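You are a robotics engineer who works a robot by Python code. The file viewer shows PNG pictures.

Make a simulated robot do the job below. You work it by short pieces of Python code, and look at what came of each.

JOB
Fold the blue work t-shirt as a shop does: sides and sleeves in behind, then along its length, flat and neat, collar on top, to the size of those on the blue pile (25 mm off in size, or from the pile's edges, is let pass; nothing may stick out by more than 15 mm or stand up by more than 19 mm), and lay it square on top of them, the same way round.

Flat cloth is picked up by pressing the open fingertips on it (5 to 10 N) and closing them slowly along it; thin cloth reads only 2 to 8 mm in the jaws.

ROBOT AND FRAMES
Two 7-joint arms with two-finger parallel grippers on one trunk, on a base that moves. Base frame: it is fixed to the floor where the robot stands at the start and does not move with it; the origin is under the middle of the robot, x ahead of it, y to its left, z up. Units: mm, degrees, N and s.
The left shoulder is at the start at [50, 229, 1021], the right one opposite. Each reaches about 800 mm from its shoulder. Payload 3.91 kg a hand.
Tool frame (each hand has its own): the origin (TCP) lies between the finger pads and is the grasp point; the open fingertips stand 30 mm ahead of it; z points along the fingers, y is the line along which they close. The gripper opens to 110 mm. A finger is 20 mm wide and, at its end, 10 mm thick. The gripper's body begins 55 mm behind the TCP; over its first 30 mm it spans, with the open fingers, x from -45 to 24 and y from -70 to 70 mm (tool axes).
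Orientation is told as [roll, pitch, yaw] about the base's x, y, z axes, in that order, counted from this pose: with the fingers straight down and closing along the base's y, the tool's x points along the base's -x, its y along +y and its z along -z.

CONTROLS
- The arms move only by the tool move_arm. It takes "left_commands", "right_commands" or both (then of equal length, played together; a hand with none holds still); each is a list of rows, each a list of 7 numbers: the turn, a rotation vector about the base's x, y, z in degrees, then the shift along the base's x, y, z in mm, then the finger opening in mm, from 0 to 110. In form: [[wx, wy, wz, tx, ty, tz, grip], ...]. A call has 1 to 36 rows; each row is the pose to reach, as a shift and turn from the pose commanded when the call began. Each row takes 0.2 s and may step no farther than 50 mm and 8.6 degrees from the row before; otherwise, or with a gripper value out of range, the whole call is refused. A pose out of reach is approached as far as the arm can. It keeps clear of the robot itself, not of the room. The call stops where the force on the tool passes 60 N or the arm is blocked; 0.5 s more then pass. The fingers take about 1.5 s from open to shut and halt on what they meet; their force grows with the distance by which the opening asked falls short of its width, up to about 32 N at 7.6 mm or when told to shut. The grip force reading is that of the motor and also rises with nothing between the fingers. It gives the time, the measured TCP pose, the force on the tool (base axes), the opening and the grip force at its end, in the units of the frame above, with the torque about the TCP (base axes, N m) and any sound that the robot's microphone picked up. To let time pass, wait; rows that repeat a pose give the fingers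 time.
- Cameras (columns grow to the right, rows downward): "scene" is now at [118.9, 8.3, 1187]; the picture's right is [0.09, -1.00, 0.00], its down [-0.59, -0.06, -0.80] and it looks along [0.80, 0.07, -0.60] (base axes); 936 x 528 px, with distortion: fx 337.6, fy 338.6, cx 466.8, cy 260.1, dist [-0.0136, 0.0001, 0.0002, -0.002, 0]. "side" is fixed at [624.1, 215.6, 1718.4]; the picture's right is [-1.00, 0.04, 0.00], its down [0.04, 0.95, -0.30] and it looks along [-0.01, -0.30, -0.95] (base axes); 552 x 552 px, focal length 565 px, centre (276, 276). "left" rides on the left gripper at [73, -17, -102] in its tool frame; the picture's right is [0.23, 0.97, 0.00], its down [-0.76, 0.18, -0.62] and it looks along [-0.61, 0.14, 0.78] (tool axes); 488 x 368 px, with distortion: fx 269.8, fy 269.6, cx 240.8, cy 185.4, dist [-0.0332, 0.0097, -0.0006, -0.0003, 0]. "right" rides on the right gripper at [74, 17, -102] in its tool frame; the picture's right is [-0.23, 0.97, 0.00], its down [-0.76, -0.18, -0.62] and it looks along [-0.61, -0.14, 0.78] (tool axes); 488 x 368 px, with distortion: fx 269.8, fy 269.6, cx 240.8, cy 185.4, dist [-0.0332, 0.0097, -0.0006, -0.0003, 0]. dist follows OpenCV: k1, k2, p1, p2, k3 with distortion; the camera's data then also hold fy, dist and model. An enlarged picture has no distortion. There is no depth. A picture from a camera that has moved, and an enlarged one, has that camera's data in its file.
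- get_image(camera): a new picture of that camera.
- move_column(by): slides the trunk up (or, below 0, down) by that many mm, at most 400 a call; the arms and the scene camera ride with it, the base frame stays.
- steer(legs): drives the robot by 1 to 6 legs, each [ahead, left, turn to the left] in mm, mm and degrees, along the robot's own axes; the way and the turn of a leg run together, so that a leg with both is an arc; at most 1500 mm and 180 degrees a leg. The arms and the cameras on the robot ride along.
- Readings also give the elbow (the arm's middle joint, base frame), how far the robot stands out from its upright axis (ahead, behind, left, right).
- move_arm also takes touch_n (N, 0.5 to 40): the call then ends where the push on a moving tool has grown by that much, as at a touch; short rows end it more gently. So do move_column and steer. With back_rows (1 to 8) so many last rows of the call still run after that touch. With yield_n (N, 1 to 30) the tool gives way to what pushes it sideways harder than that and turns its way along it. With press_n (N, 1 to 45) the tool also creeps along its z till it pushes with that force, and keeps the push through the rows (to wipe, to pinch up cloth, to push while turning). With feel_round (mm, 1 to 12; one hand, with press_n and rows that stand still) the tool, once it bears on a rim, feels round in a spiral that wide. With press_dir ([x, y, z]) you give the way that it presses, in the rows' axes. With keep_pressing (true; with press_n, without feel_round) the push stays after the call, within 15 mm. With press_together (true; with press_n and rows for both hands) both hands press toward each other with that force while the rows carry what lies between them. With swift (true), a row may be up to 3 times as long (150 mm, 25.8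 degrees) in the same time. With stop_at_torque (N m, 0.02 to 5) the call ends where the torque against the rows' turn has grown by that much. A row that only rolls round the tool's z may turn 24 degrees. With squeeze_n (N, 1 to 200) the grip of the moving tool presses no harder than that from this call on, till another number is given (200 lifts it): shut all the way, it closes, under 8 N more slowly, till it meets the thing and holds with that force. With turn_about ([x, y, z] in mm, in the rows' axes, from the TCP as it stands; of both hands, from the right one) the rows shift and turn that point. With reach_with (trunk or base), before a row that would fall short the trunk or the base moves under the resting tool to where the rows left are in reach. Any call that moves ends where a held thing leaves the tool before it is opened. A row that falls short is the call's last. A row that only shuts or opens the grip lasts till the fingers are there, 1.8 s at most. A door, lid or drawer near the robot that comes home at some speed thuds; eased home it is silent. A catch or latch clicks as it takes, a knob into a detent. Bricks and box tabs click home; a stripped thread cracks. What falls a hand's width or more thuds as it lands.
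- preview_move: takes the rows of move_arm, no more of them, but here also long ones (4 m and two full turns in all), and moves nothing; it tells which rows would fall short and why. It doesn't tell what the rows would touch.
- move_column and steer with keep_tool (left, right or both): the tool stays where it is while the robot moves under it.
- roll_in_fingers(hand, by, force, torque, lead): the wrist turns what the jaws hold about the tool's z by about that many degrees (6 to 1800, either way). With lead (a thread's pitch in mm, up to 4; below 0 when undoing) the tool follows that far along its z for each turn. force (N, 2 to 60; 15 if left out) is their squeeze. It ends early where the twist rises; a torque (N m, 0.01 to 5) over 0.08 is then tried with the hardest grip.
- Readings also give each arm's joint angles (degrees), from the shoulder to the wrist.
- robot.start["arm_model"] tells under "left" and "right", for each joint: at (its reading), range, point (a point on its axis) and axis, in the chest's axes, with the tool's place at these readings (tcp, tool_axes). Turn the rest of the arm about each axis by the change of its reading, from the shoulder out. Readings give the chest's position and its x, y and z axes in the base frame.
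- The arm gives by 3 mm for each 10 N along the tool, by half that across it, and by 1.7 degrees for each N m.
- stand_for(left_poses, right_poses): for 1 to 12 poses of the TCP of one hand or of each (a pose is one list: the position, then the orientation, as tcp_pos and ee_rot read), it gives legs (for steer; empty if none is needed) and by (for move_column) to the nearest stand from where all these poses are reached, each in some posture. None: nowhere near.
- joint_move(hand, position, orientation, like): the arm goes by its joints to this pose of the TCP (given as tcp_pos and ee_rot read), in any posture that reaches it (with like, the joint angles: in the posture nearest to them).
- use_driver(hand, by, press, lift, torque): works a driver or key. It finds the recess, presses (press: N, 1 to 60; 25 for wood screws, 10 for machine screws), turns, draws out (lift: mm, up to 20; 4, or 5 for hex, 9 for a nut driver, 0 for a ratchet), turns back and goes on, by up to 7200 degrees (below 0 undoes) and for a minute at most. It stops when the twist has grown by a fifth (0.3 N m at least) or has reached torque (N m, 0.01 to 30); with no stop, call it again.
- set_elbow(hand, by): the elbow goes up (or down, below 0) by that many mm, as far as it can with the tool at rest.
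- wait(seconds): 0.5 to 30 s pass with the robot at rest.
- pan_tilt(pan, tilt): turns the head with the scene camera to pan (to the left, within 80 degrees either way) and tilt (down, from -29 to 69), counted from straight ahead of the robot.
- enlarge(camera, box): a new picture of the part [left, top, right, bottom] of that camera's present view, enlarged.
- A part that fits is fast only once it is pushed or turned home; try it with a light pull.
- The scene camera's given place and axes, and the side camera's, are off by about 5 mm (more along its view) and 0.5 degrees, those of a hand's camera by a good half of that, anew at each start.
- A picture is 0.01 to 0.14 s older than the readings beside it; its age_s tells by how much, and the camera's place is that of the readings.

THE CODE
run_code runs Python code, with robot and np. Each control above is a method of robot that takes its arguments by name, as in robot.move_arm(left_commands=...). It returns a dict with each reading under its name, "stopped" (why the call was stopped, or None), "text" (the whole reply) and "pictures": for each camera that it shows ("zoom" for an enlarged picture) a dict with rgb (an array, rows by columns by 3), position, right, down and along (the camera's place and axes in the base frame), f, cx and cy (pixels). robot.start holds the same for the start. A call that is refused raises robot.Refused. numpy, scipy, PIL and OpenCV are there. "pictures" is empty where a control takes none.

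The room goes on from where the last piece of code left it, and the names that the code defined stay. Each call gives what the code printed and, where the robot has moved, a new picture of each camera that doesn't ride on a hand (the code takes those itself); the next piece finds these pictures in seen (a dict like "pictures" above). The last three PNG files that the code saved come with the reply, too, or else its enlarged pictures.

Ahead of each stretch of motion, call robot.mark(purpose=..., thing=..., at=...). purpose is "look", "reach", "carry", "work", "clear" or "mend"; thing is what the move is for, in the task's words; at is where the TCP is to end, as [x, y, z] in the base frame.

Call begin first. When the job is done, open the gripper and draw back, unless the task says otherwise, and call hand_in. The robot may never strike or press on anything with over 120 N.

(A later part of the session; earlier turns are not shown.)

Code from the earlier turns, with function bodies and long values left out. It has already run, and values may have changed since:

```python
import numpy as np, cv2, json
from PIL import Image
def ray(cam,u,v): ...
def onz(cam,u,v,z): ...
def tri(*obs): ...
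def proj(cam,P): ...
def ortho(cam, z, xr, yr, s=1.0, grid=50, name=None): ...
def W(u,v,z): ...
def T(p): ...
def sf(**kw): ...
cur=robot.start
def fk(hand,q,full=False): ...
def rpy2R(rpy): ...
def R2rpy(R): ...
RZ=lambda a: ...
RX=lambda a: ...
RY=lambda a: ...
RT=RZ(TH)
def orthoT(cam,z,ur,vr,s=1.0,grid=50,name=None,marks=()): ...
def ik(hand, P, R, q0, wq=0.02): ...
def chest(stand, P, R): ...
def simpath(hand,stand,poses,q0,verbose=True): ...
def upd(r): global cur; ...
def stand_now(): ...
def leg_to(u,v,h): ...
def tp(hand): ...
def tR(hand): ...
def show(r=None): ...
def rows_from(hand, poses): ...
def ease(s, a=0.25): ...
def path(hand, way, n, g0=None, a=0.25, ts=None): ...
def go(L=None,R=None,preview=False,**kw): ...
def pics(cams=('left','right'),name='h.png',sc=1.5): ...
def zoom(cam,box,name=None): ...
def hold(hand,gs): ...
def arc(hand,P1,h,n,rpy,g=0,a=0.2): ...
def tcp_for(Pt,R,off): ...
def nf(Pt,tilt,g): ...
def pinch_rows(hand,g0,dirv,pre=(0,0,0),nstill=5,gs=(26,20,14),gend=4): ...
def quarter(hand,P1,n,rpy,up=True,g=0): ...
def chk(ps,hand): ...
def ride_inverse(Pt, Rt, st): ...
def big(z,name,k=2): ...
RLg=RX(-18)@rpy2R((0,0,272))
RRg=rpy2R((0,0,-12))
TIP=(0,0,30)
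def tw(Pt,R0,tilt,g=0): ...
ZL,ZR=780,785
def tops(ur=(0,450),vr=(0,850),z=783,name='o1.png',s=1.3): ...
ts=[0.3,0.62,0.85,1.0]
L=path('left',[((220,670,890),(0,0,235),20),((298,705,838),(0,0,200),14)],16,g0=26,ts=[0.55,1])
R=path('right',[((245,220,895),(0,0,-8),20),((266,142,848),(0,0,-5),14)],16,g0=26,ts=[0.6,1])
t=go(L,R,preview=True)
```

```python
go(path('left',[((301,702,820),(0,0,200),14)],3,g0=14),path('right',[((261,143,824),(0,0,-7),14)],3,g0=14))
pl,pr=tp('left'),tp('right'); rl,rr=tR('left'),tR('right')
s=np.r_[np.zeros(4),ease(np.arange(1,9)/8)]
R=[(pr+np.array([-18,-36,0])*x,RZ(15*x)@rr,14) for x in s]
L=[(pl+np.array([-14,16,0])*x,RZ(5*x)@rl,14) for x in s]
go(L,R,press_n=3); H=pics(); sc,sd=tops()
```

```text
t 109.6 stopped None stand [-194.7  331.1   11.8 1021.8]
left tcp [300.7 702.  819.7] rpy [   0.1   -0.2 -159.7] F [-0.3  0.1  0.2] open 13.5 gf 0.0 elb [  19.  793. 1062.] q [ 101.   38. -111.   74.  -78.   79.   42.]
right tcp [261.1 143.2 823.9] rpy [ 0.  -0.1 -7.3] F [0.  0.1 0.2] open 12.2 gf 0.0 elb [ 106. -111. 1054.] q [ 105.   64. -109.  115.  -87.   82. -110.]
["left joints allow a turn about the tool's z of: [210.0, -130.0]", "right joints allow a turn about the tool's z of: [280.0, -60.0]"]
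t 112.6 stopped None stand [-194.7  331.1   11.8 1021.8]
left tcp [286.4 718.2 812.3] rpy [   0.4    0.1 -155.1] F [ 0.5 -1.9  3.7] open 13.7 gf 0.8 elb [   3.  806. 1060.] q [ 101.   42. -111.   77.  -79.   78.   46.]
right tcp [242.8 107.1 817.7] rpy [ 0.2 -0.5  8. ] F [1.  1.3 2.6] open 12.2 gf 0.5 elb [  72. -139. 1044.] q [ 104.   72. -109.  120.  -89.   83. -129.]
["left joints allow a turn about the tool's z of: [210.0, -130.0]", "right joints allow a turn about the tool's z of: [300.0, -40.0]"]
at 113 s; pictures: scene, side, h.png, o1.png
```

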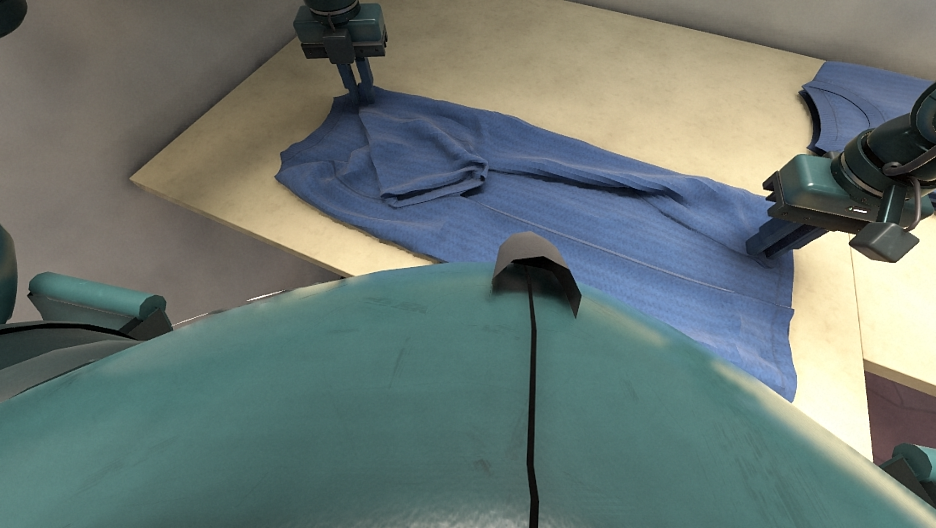

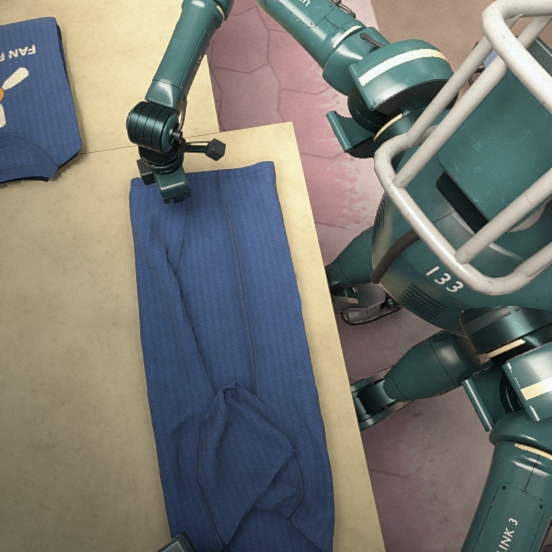

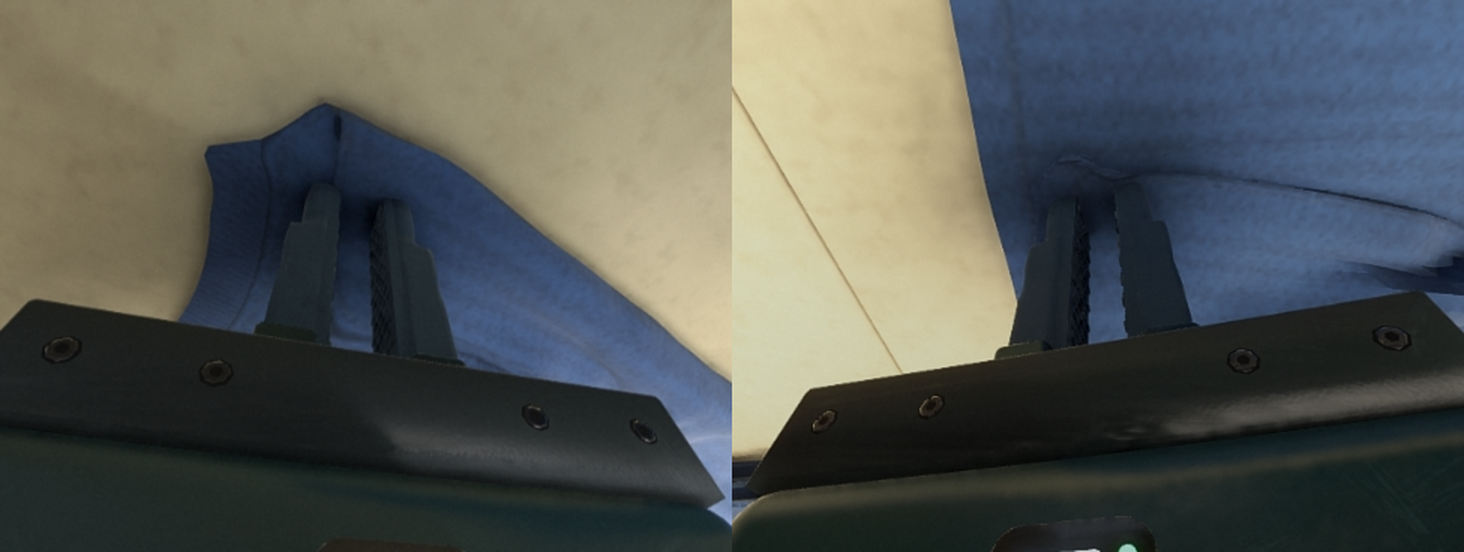

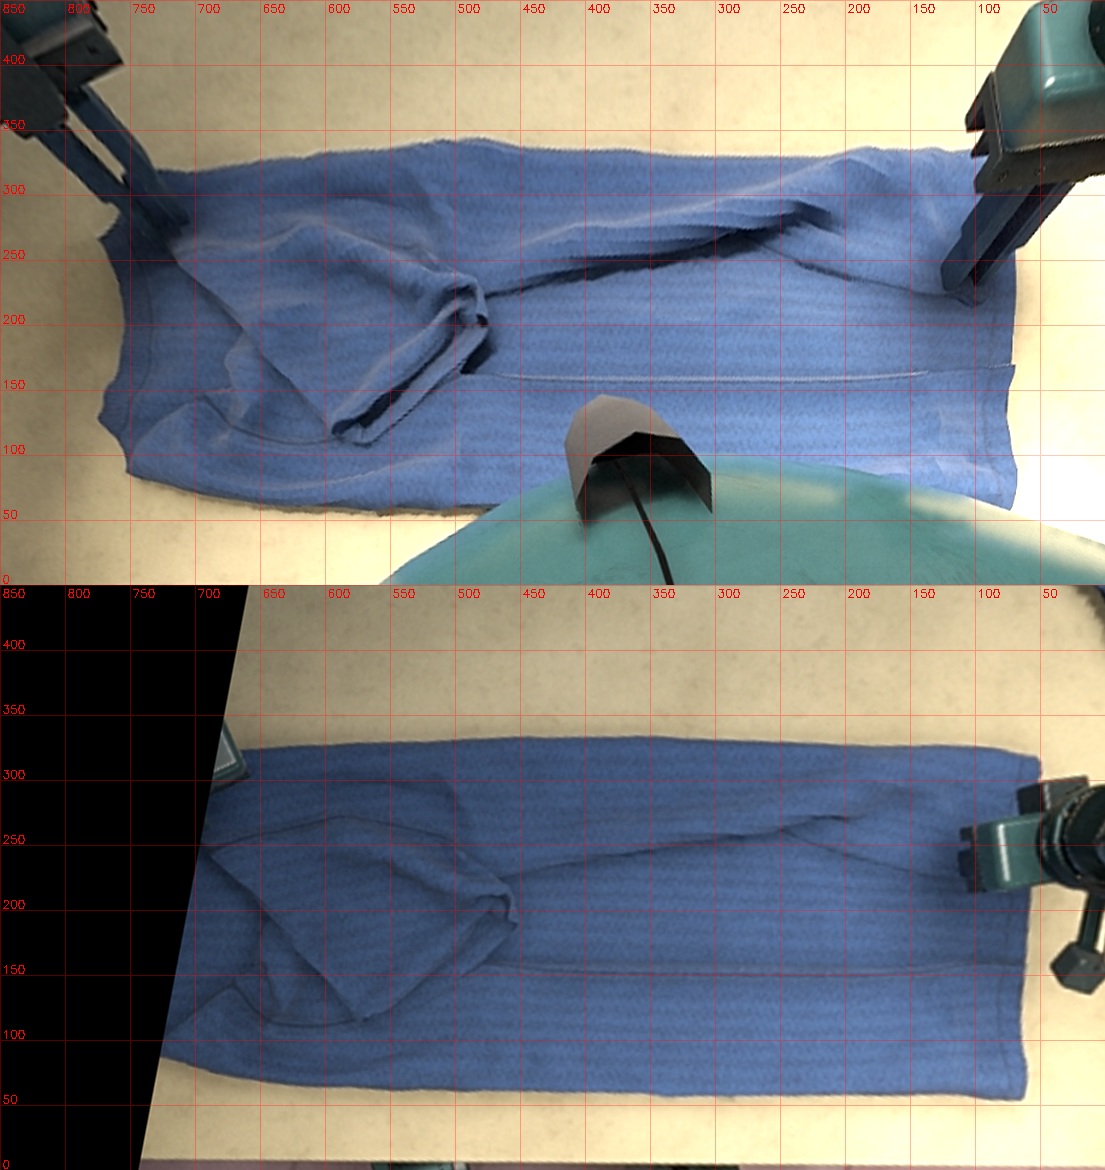

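```python
za=zoom('scene',[540,130,760,254]); big(za,'z1.png',1)
zb=zoom('side',[125,195,245,315]); big(zb,'z2.png',1)
zc=zoom('scene',[260,70,440,210]); big(zc,'z3.png',1)
```

```text
at 113 s; pictures: z1.png, z2.png, z3.png
```

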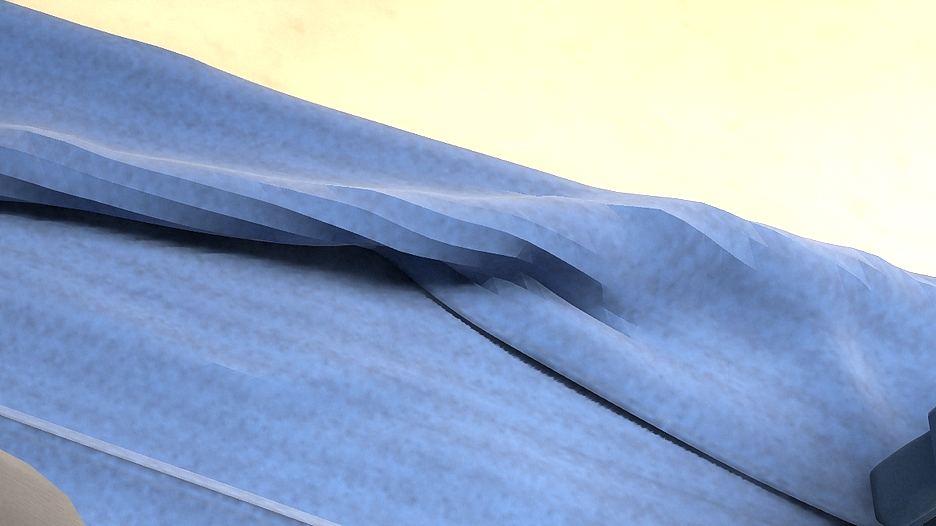

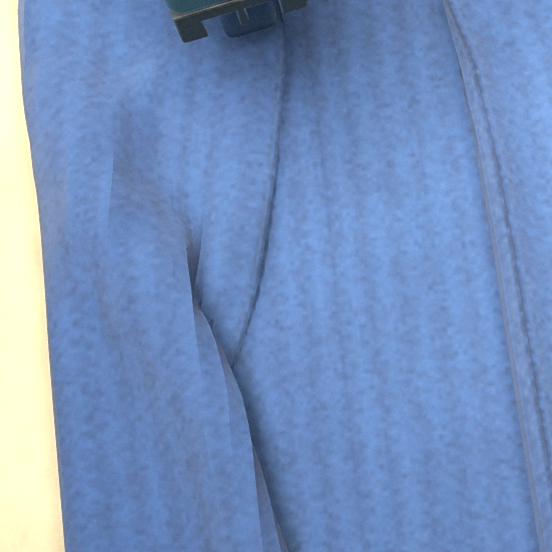

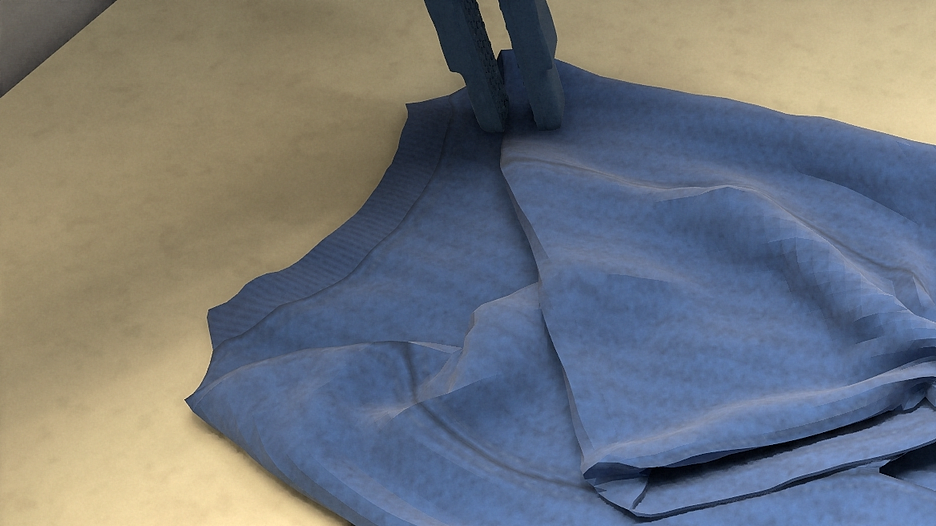

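```python
b0=orthoT(H['right'],788,(170,370),(20,220),2.5,20)
pl,pr=tp('left'),tp('right'); rl,rr=tR('left'),tR('right')
s=np.r_[np.zeros(1),ease(np.arange(1,7)/6)]
R=[(pr+np.array([0,-20,0])*x,rr,14) for x in s]
L=[(pl,rl,14) for x in s]
go(L,R,press_n=3); H=pics(); sc,sd=tops()
b=orthoT(H['right'],788,(170,370),(20,220),2.5,20)
Image.fromarray(np.clip(np.hstack([b0,b])*1.4,0,255).astype(np.uint8)).save('o2.png')
```

```text
t 114.5 stopped None stand [-194.7  331.1   11.8 1021.8]
left tcp [286.4 718.1 812.5] rpy [   0.3    0.1 -155. ] F [ 0.2 -1.2  2.7] open 13.7 gf 0.3 elb [   5.  806. 1060.] q [ 101.   42. -111.   77.  -79.   78.   46.]
right tcp [242.2  87.3 817.6] rpy [ 0.2 -0.4  8. ] F [0.2 1.9 2.6] open 12.3 gf 1.0 elb [  56. -149. 1039.] q [ 104.   75. -109.  120.  -90.   83. -132.]
["left joints allow a turn about the tool's z of: [210.0, -130.0]", "right joints allow a turn about the tool's z of: [300.0, -40.0]"]
at 115 s; pictures: scene, side, h.png, o1.png, o2.png
```

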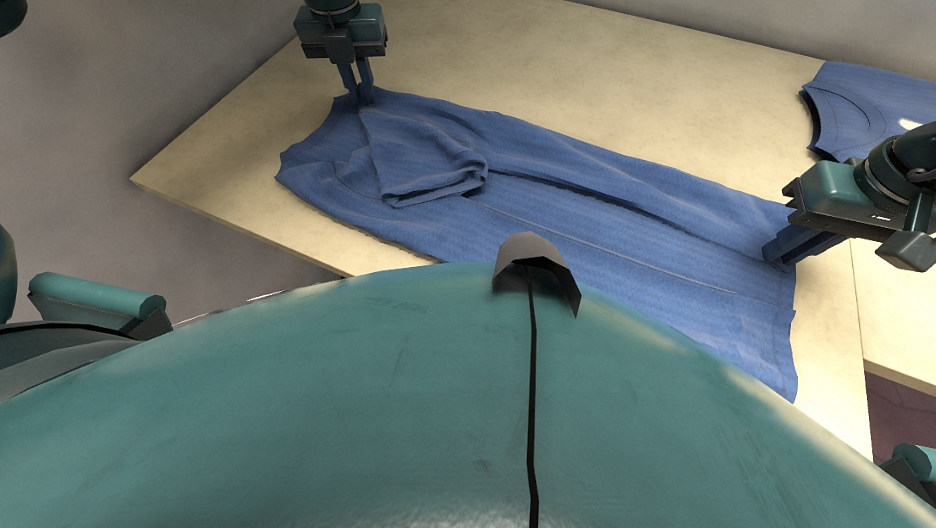

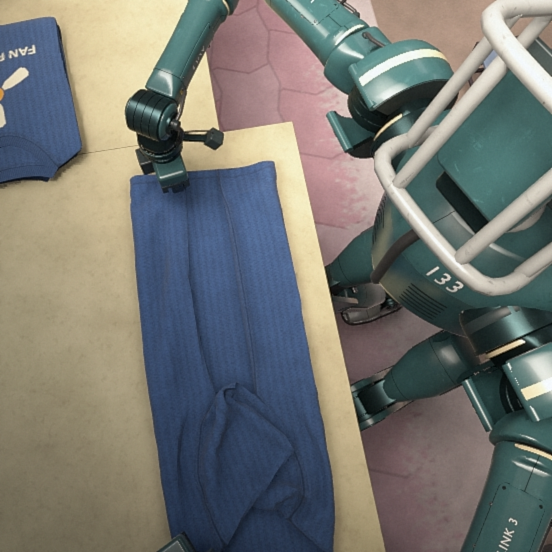

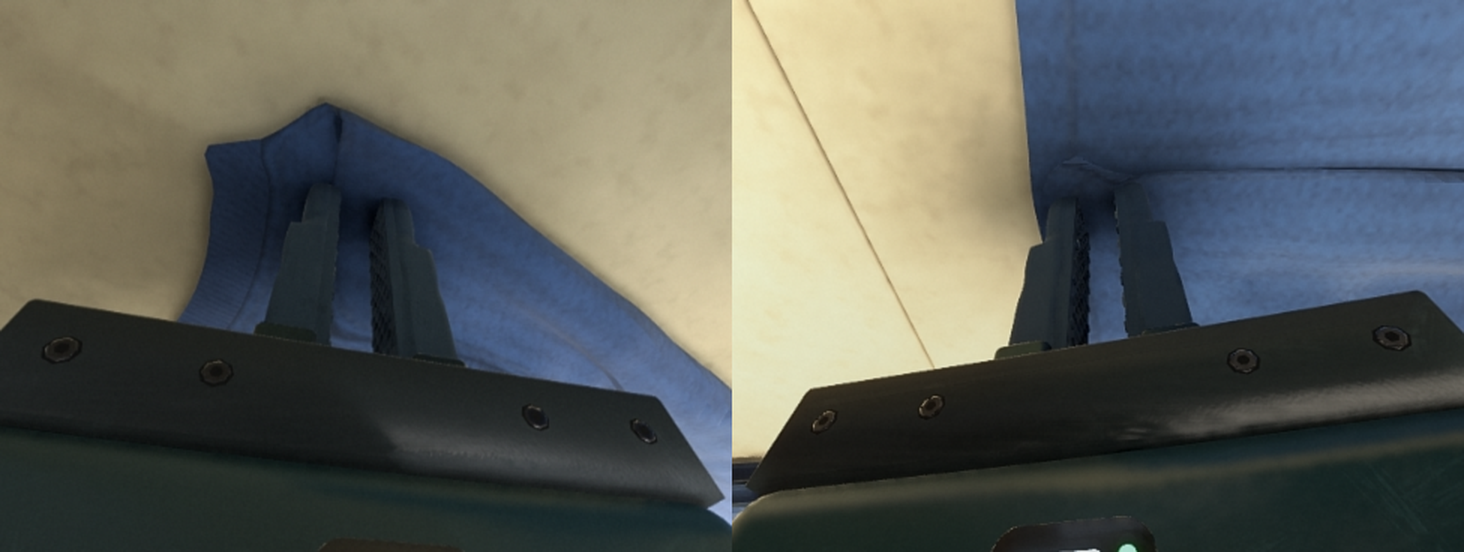

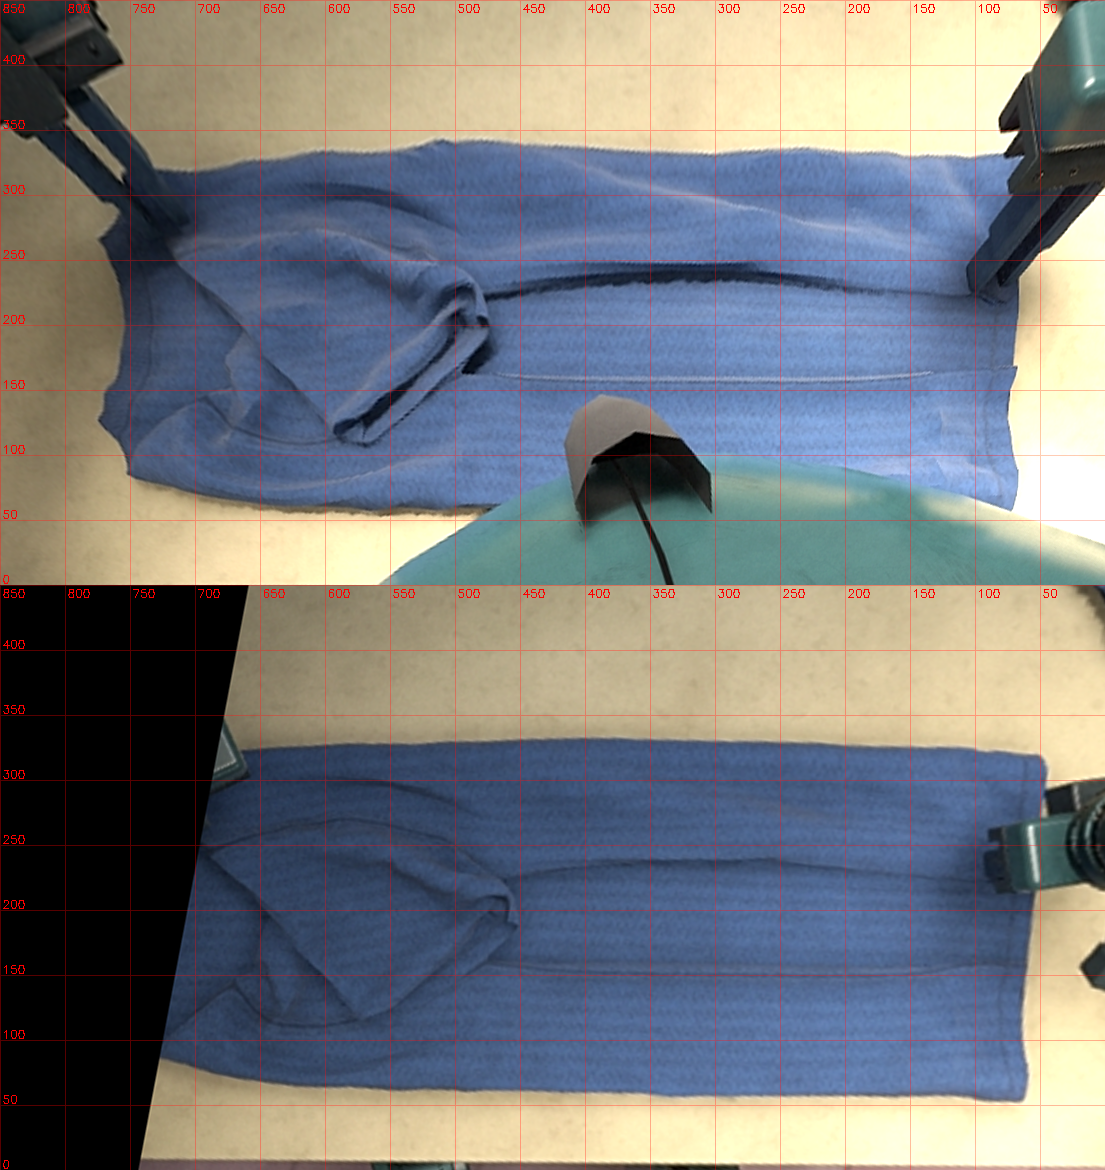

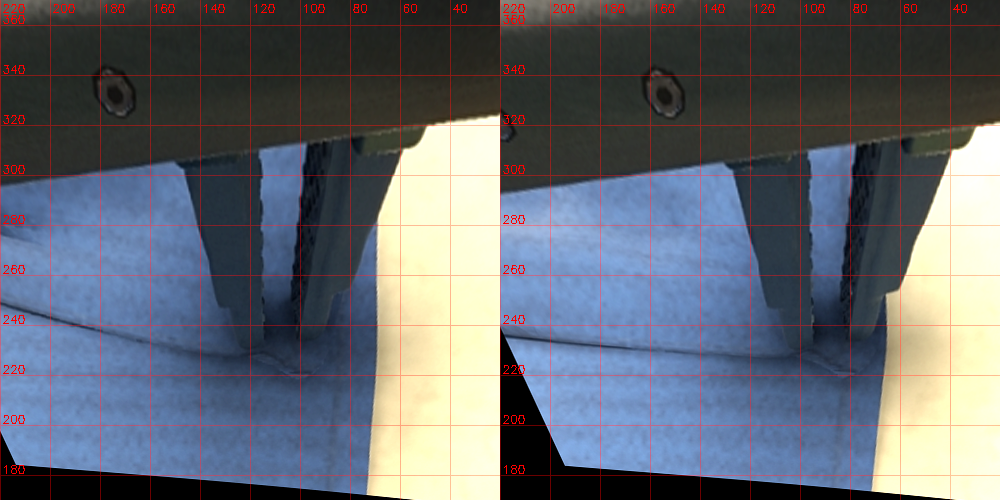

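```python
def lowest(R,g):
    c=np.array([[x,y,30] for x in (-10,10) for y in (-g/2-10,g/2+10)],float); w=c@R.T
    return c[np.argmin(w[:,2])]
def lowpose(Pt,R,g):
    return (tcp_for(Pt,R,lowest(R,g)),R,g)
Rs=RX(14)@RY(16)@rpy2R((0,0,190)); print(Rs[:,2].round(2),lowest(Rs,12))
pl=tp('left'); rl=tR('left')
way=[(pl+np.array([6,0,-1]),rl,14),(pl+np.array([4,0,30]),rl,14),lowpose((140,716,825),Rs,14),lowpose((128,718,790),Rs,14),lowpose((82,720,789),Rs,14)]
L=path('left',way,26,g0=14,ts=[0.1,0.22,0.58,0.74,1.0],a=0.12)
R=path('right',[(tp('right')+np.array([2,2,28]),tR('right'),14),((296,84,868),(0,0,0),38),((296,84,868),(0,0,0),38)],26,g0=14,ts=[0.2,0.6,1.0],a=0.12)
print(chk(L,'left'),chk(R,'right'))
q=np.array(cur['left_joint angles']); st=stand_now()
for P,Rr,g in L[::5]+[L[-1]]:
    p,r=chest(st,P,Rr); q,e=ik('left',p,r,q); print(round(e,1),(RZ(st[2])@fk('left',q,True)[2][3]+np.array([st[0],st[1],st[3]])).round())
t=go(L,R,preview=True)
```

```text
[-0.28  0.23 -0.93] [10. 16. 30.]
(np.float64(26.4), np.float64(3.0)) (np.float64(8.8), np.float64(0.9))
0.0 [   3.  803. 1060.]
0.0 [   4.  801. 1069.]
0.0 [ -31.  823. 1087.]
0.0 [ -63.  840. 1088.]
0.0 [ -77.  849. 1076.]
0.0 [-103.  859. 1071.]
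0.0 [-103.  859. 1071.]
every row is in reach
at 115 s; pictures: scene, side
```

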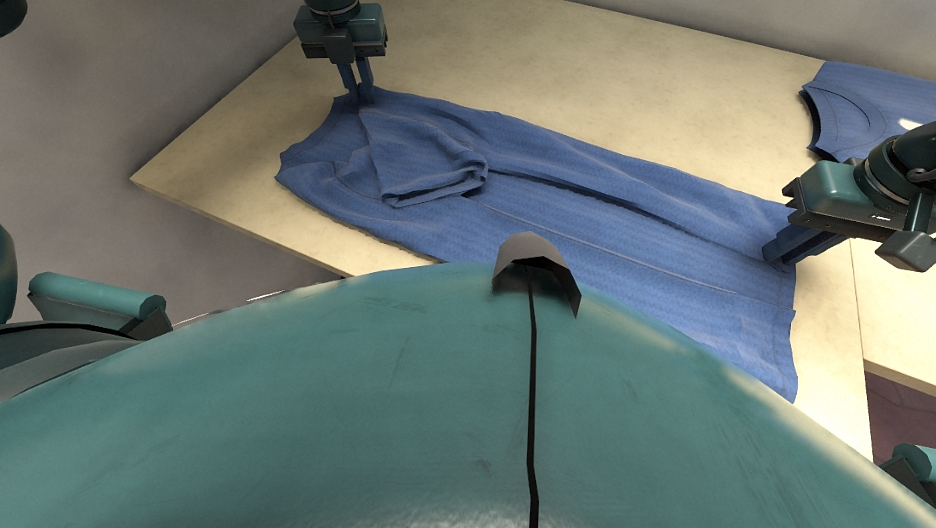

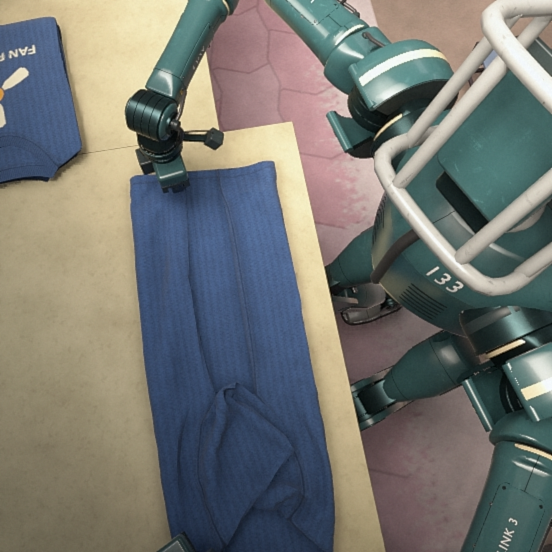

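```python
way=[(pl+np.array([6,0,-1]),rl,14),(pl+np.array([4,0,30]),rl,14),lowpose((134,708,825),Rs,14),lowpose((124,708,789),Rs,14),lowpose((82,711,788),Rs,14)]
L=path('left',way,26,g0=14,ts=[0.1,0.22,0.58,0.74,1.0],a=0.12)
robot.mark(purpose='work',thing='widen the fold at the near shoulder of the blue t-shirt',at=list(W(*L[-1][0])))
go(L,R); H=pics(); sc,sd=tops()
zc=zoom('scene',[240,70,440,230]); big(zc,'z3.png',1)
```

```text
t 120.0 stopped None stand [-194.7  331.1   11.8 1021.8]
left tcp [ 78.4 717.5 820.9] rpy [ -17.5  -13.1 -165.9] F [0.  0.2 0.2] open 13.5 gf 0.1 elb [ -92.  858. 1071.] q [ 111.   61. -119.  120.  -86.   97.   56.]
right tcp [296.5  83.6 867.3] rpy [-0.1  0.2  0. ] F [-0.2  0.  -0.1] open 37.0 gf 0.1 elb [  84. -128. 1055.] q [ 107.   68. -104.  106.  -84.   90. -131.]
["left joints allow a turn about the tool's z of: [220.0, -110.0]", "right joints allow a turn about the tool's z of: [300.0, -40.0]"]
at 120 s; pictures: scene, side, h.png, o1.png, z3.png
```

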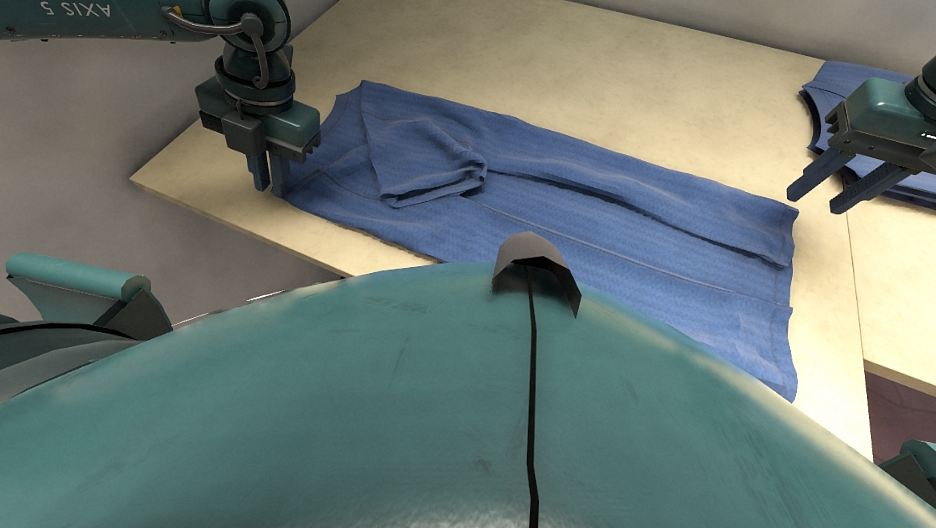

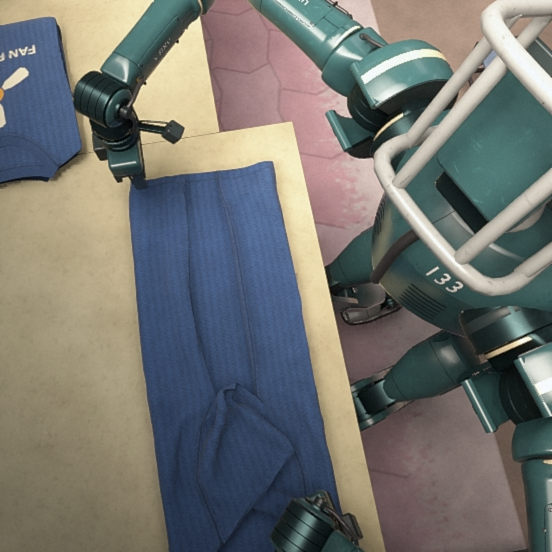

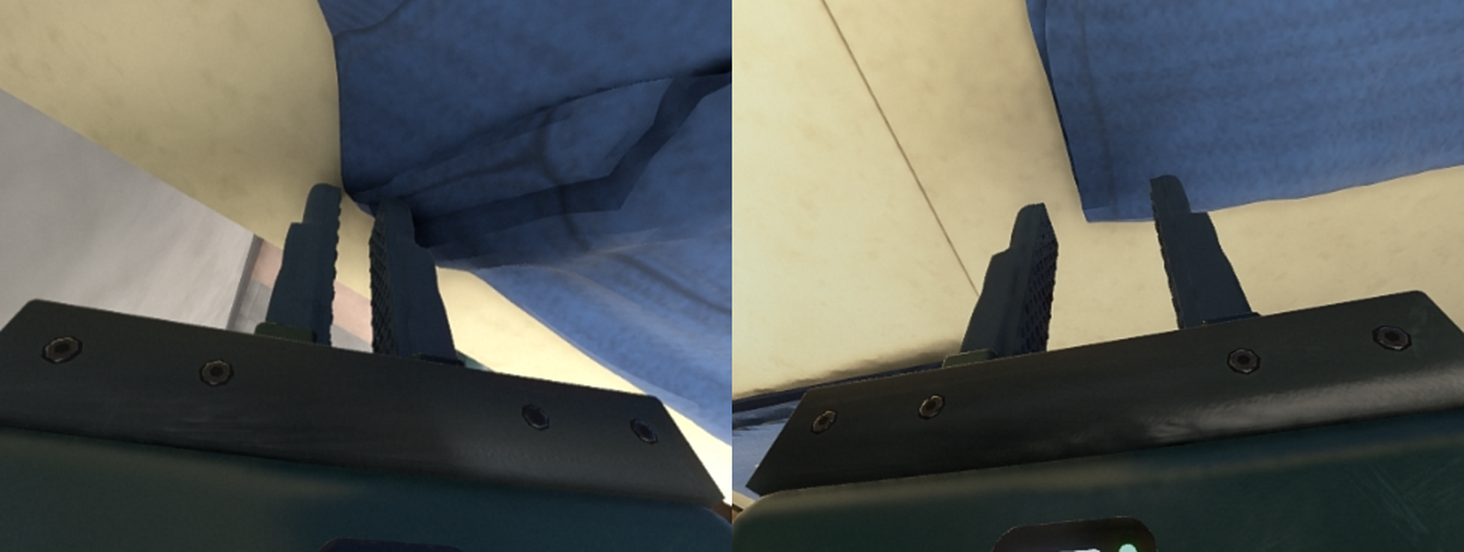

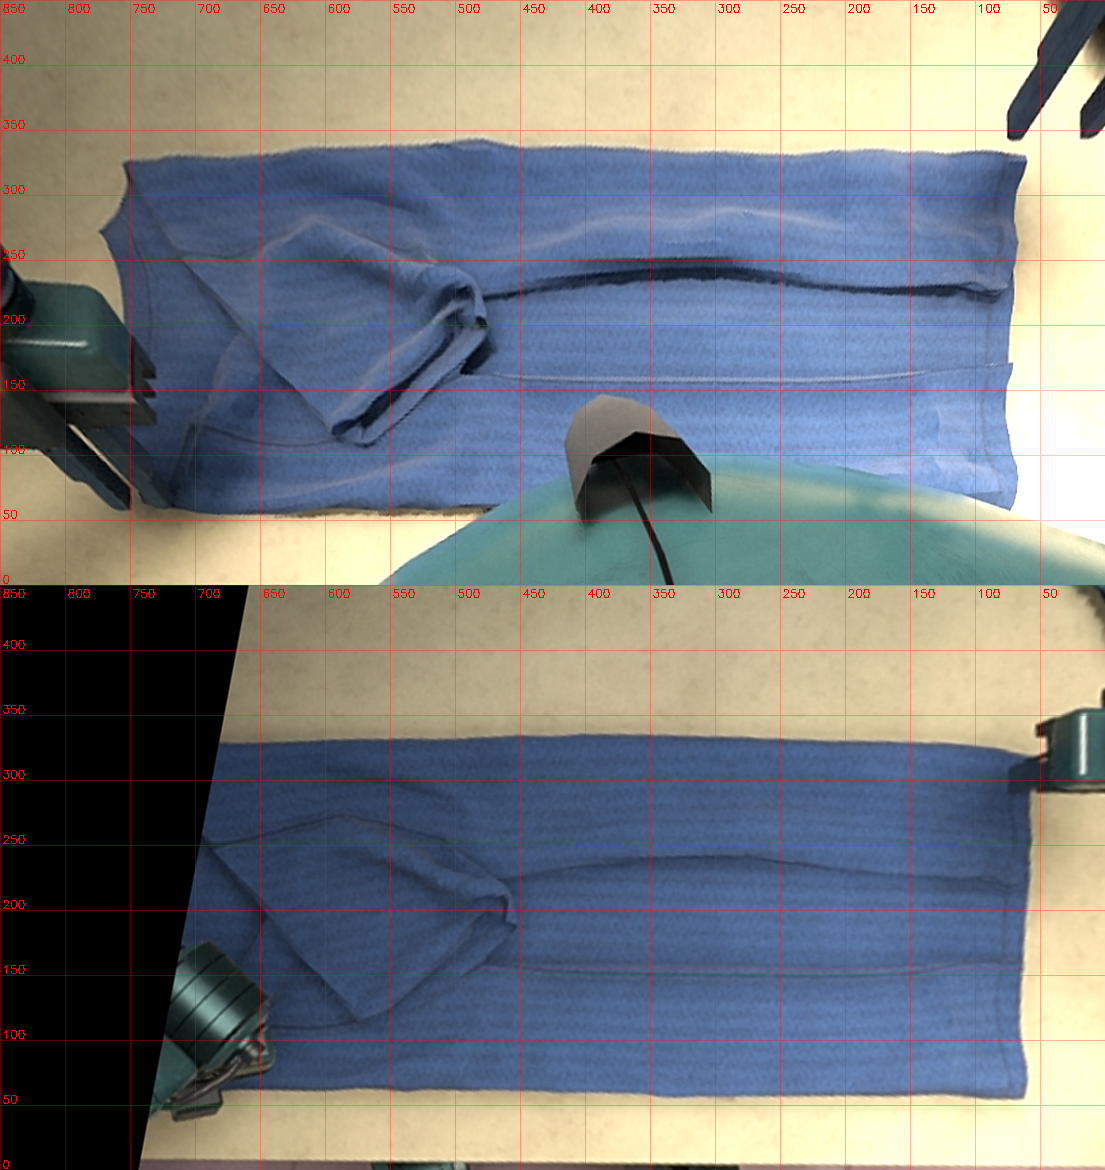

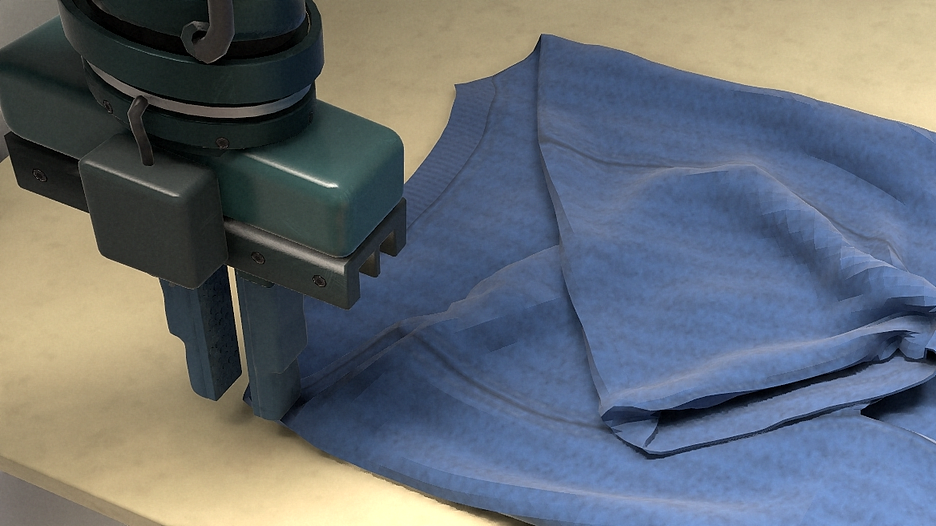

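```python
RLh=RY(7)@rpy2R((0,0,180)); RRh=RY(-7)@rpy2R((0,0,0)); print(RLh[:,2].round(2),RRh[:,2].round(2))
RV=rpy2R((0,0,180))
pl=tp('left'); rl=tR('left')
way=[(pl+np.array([4,0,35]),rl,14),((195,490,862),RV,14),((200,482,818.5),RV,14),((200,482,818.5),RV,14),((192,470,862),RV,20),((96,100,866),RV,38)]
L=path('left',way,34,g0=14,ts=[0.07,0.32,0.44,0.48,0.58,1.0],a=0.08)
print(chk(L,'left'))
t=go(L,None,preview=True)
```

```text
[-0.12  0.   -0.99] [ 0.12  0.   -0.99]
(np.float64(47.1), np.float64(3.2))
left hand would fall short: row 31, 32, 33, 34 (row 31: joint 2 at its end (1 is at the shoulder); short by 10.0 mm and 0.0 degrees; no clear posture reaches the last pose from here; it does with the base 0.0 mm ahead and -100.0 to the left; it does with the tool turned by [-30.0, -4.0, 0.0] degrees about the base axes; with reach_with the robot looks for a place from which the rows are in reach)
at 120 s; pictures: scene, side
```

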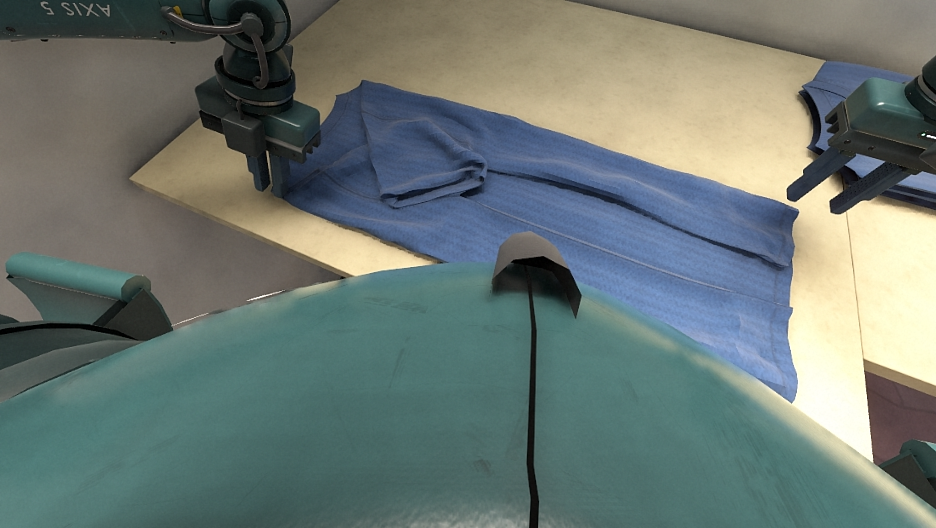

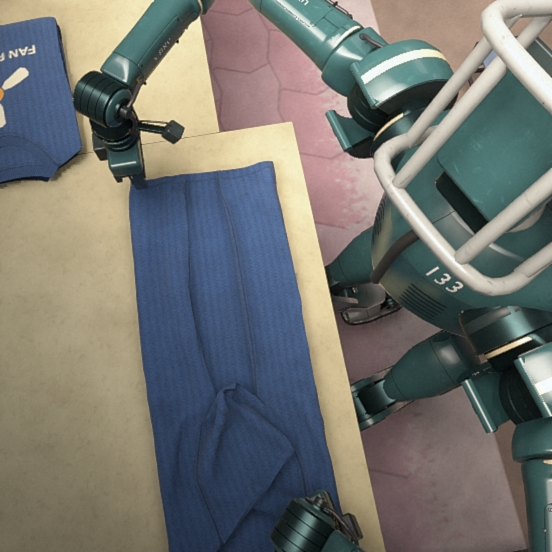

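```python
def wp(P,R): return list(W(*P))+list(R2rpy(RT@R))
def Rfl(t): return RY(-t)@rpy2R((0,0,5))      # left, far at the pile; t = forward lean
def Rfr(t): return RY(-t)@rpy2R((0,0,185))
for tl,tr in [(0,12),(10,22),(20,32)]:
    print(tl,tr,'end',sf(left_poses=[wp((635,-7,865),Rfl(tl))],right_poses=[wp((435,-25,865),Rfr(tr))]))
    print(tl,tr,'start',sf(left_poses=[wp((660,-282,1200),Rfl(tl))],right_poses=[wp((460,-300,1200),Rfr(tr))]))
    print(tl,tr,'both',sf(left_poses=[wp((660,-282,1200),Rfl(tl)),wp((635,-7,865),Rfl(tl))],right_poses=[wp((460,-300,1200),Rfr(tr)),wp((435,-25,865),Rfr(tr))]))
# probe how close the robot may stand in the recess
for u in (600,650,700,750):
    print(u,sf(left_poses=[wp((u,0,865),Rfl(0))],right_poses=[wp((u-60,-450,865),Rfr(0))]))
```

```text
0 12 end None
0 12 start None
0 12 both None
10 22 end None
10 22 start None
10 22 both None
20 32 end None
20 32 start None
20 32 both None
600 ([[75.0, -600.0, 0.0], [0.0, 0.0, -15.0]], 0.0, array([   1., -241.]), -3.2)
650 None
700 None
750 None
at 120 s; pictures: scene, side
```

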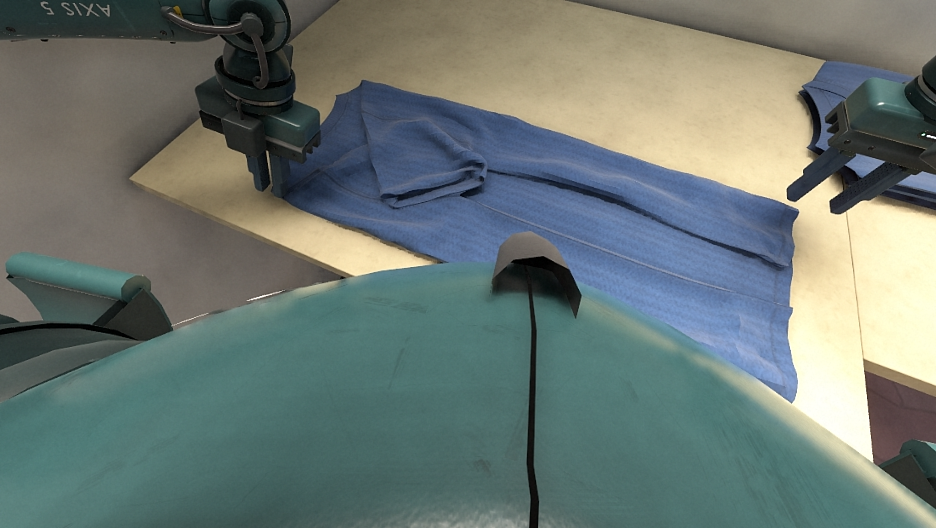

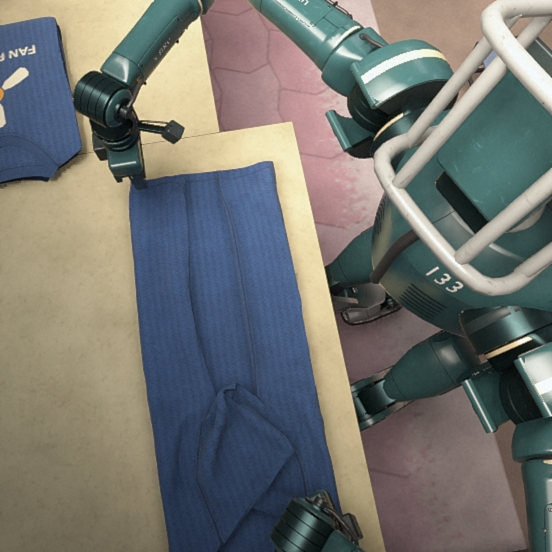

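```python
for t_ in (0,15,30):
    print(t_,'L end',sf(left_poses=[wp((635,-7,865),Rfl(t_))]),'| L start',sf(left_poses=[wp((660,-282,1200),Rfl(t_))]))
    print(t_,'R end',sf(right_poses=[wp((435,-25,865),Rfr(t_))]),'| R start',sf(right_poses=[wp((460,-300,1200),Rfr(t_))]))
def segd(p1,q1,p2,q2):
    s=np.linspace(0,1,15)[:,None]; A=p1+(q1-p1)*s; B=p2+(q2-p2)*s
    return np.linalg.norm(A[:,None]-B[None],axis=2).min()
def caps(hand,q,st):
    P,R,pts=fk(hand,q,True); M=RZ(st[2]); o=np.array([st[0],st[1],st[3]]); f=lambda p:M@p+o
    cy=-17 if hand=='left' else 17
    tl=lambda v:f(P+R@np.array(v,float))
    return {'upper':(f(pts[1]),f(pts[3]),58),'fore':(f(pts[3]),f(pts[5]),45),'wrist':(f(pts[5]),tl((0,0,-110)),45),'body':(tl((0,-42,-80)),tl((0,42,-80)),30),'box':(tl((-28,0,-72)),tl((-28,0,-100)),24),'cam':(tl((40,cy/2,-120)),tl((80,cy,-112)),22),'fing':(tl((0,0,-50)),tl((0,0,20)),16)}
def clear2(ql,qr,st):
    a=caps('left',ql,st); b=caps('right',qr,st); best=(1e9,)
    for ka,(p1,q1,r1) in a.items():
        for kb,(p2,q2,r2) in b.items():
            d=segd(p1,q1,p2,q2)-r1-r2
            if d<best[0]: best=(round(d),ka,kb)
    return best
def simboth(st,poses,ql,qr,verbose=True):
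    ql=np.array(ql,float);qr=np.array(qr,float); worst=0; cl=1e9
    for (Pl,Rl),(Pr,Rr) in poses:
        ql,el=ik('left',*chest(st,Pl,Rl),ql); qr,er=ik('right',*chest(st,Pr,Rr),qr); c=clear2(ql,qr,st)
        worst=max(worst,el,er); cl=min(cl,c[0])
        if verbose: print('err %.0f %.0f'%(el,er),c,'L',ql.round(),caps('left',ql,st)['fore'][0].round(),'R',qr.round())
    return ql,qr,worst,cl
qL0=[105,30,-112,60,-75,80,-140]; qR0=[105,10,-108,60,-75,80,40]
def laypose(s,tl,tr):
    c=np.array([560-25*s,-291+275*s,1200-335*s]); n=np.array([0.996,0.09,0])
    Rl,Rr=Rfl(tl),Rfr(tr)
    return (tcp_for(c+100*n-[0,0,30],Rl,TIP),Rl),(tcp_for(c-100*n-[0,0,30],Rr,TIP),Rr)
for st in [(-5,-240,-15,1200),(-5,-240,-5,1200),(-5,-200,-10,1150)]:
    print(st); simboth(st,[laypose(s,10,24) for s in (0,0.33,0.66,1)],qL0,qR0)
```

```text
0 L end ([[0.0, -525.0, 0.0], [0.0, 0.0, -60.0]], 0.0, array([ -87., -183.]), -48.2) | L start ([[0.0, -675.0, 0.0], [0.0, 0.0, -90.0]], 100.0, array([ -57., -330.]), -78.2)
0 R end ([[0.0, -75.0, 0.0], [0.0, 0.0, 15.0]], 0.0, array([-179.,  258.]), 26.8) | R start ([[0.0, -450.0, 0.0], [0.0, 0.0, 15.0]], 100.0, array([-103., -109.]), 26.8)
15 L end ([[0.0, -525.0, 0.0], [0.0, 0.0, -60.0]], 0.0, array([ -87., -183.]), -48.2) | L start ([[0.0, -675.0, 0.0], [0.0, 0.0, -90.0]], 100.0, array([ -57., -330.]), -78.2)
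15 R end ([[0.0, -75.0, 0.0]], 0.0, array([-179.,  258.]), 11.8) | R start ([[0.0, -450.0, 0.0]], 100.0, array([-103., -109.]), 11.8)
30 L end ([[75.0, -600.0, 0.0], [0.0, 0.0, -15.0]], 0.0, array([   1., -241.]), -3.2) | L start ([[0.0, -600.0, 0.0], [0.0, 0.0, -90.0]], 100.0, array([ -72., -256.]), -78.2)
30 R end ([], 0.0, array([-195.,  331.]), 11.8) | R start ([[0.0, -300.0, 0.0]], 100.0, array([-133.,   37.]), 11.8)
(-5, -240, -15, 1200)
err 0 0 (39, 'fore', 'cam') L [ 112.    1. -108.   23.  -71.   95. -139.] [ 379. -122. 1310.] R [124.   8. -97.  91. -79.  78.  62.]
err 0 0 (45, 'cam', 'cam') L [ 109.   27. -112.   63.  -76.   80. -127.] [ 397.   17. 1287.] R [ 116.   -8. -104.   88.  -88.   70.   77.]
err 0 7 (47, 'cam', 'cam') L [ 102.   41. -118.   75.  -83.   67. -128.] [ 385.   90. 1243.] R [  79.  -21.  -90.   75. -124.   86.   76.]
err 0 71 (91, 'cam', 'cam') L [  91.   49. -121.   72.  -86.   53. -136.] [ 368.  129. 1193.] R [  54.  -21.  -90.   71. -150.   72.   72.]
(-5, -240, -5, 1200)
err 24 0 (14, 'fore', 'body') L [ 109.  -16. -106.    8.  -72.   92. -147.] [ 333. -144. 1291.] R [ 126.   20. -100.  100.  -80.   81.   69.]
err 0 0 (45, 'cam', 'cam') L [ 105.    8. -110.   44.  -74.   81. -136.] [ 367.  -19. 1273.] R [ 116.    3. -105.   97.  -90.   73.   84.]
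err 0 0 (45, 'cam', 'cam') L [  98.   23. -114.   60.  -79.   68. -135.] [ 363.   64. 1233.] R [ 104.  -16. -113.   82.  -98.   67.   92.]
err 0 34 (60, 'cam', 'cam') L [  87.   32. -117.   58.  -82.   56. -143.] [ 349.  108. 1177.] R [  59.  -21.  -90.   65. -145.   78.   78.]
(-5, -200, -10, 1150)
err 35 0 (16, 'fore', 'body') L [ 113.  -14. -105.    8.  -72.   95. -144.] [ 337. -124. 1263.] R [129.  19. -97.  93. -75.  84.  58.]
err 0 0 (45, 'cam', 'cam') L [ 109.    9. -108.   43.  -73.   87. -133.] [ 378.   -6. 1246.] R [ 121.    6. -102.   96.  -84.   74.   75.]
err 0 0 (45, 'cam', 'cam') L [ 104.   27. -113.   66.  -79.   73. -129.] [ 379.   93. 1210.] R [ 111.  -13. -109.   87.  -93.   68.   87.]
err 0 23 (54, 'cam', 'cam') L [  94.   39. -118.   70.  -85.   60. -134.] [ 364.  150. 1160.] R [  67.  -21.  -90.   71. -137.   83.   78.]
at 120 s; pictures: scene, side
```

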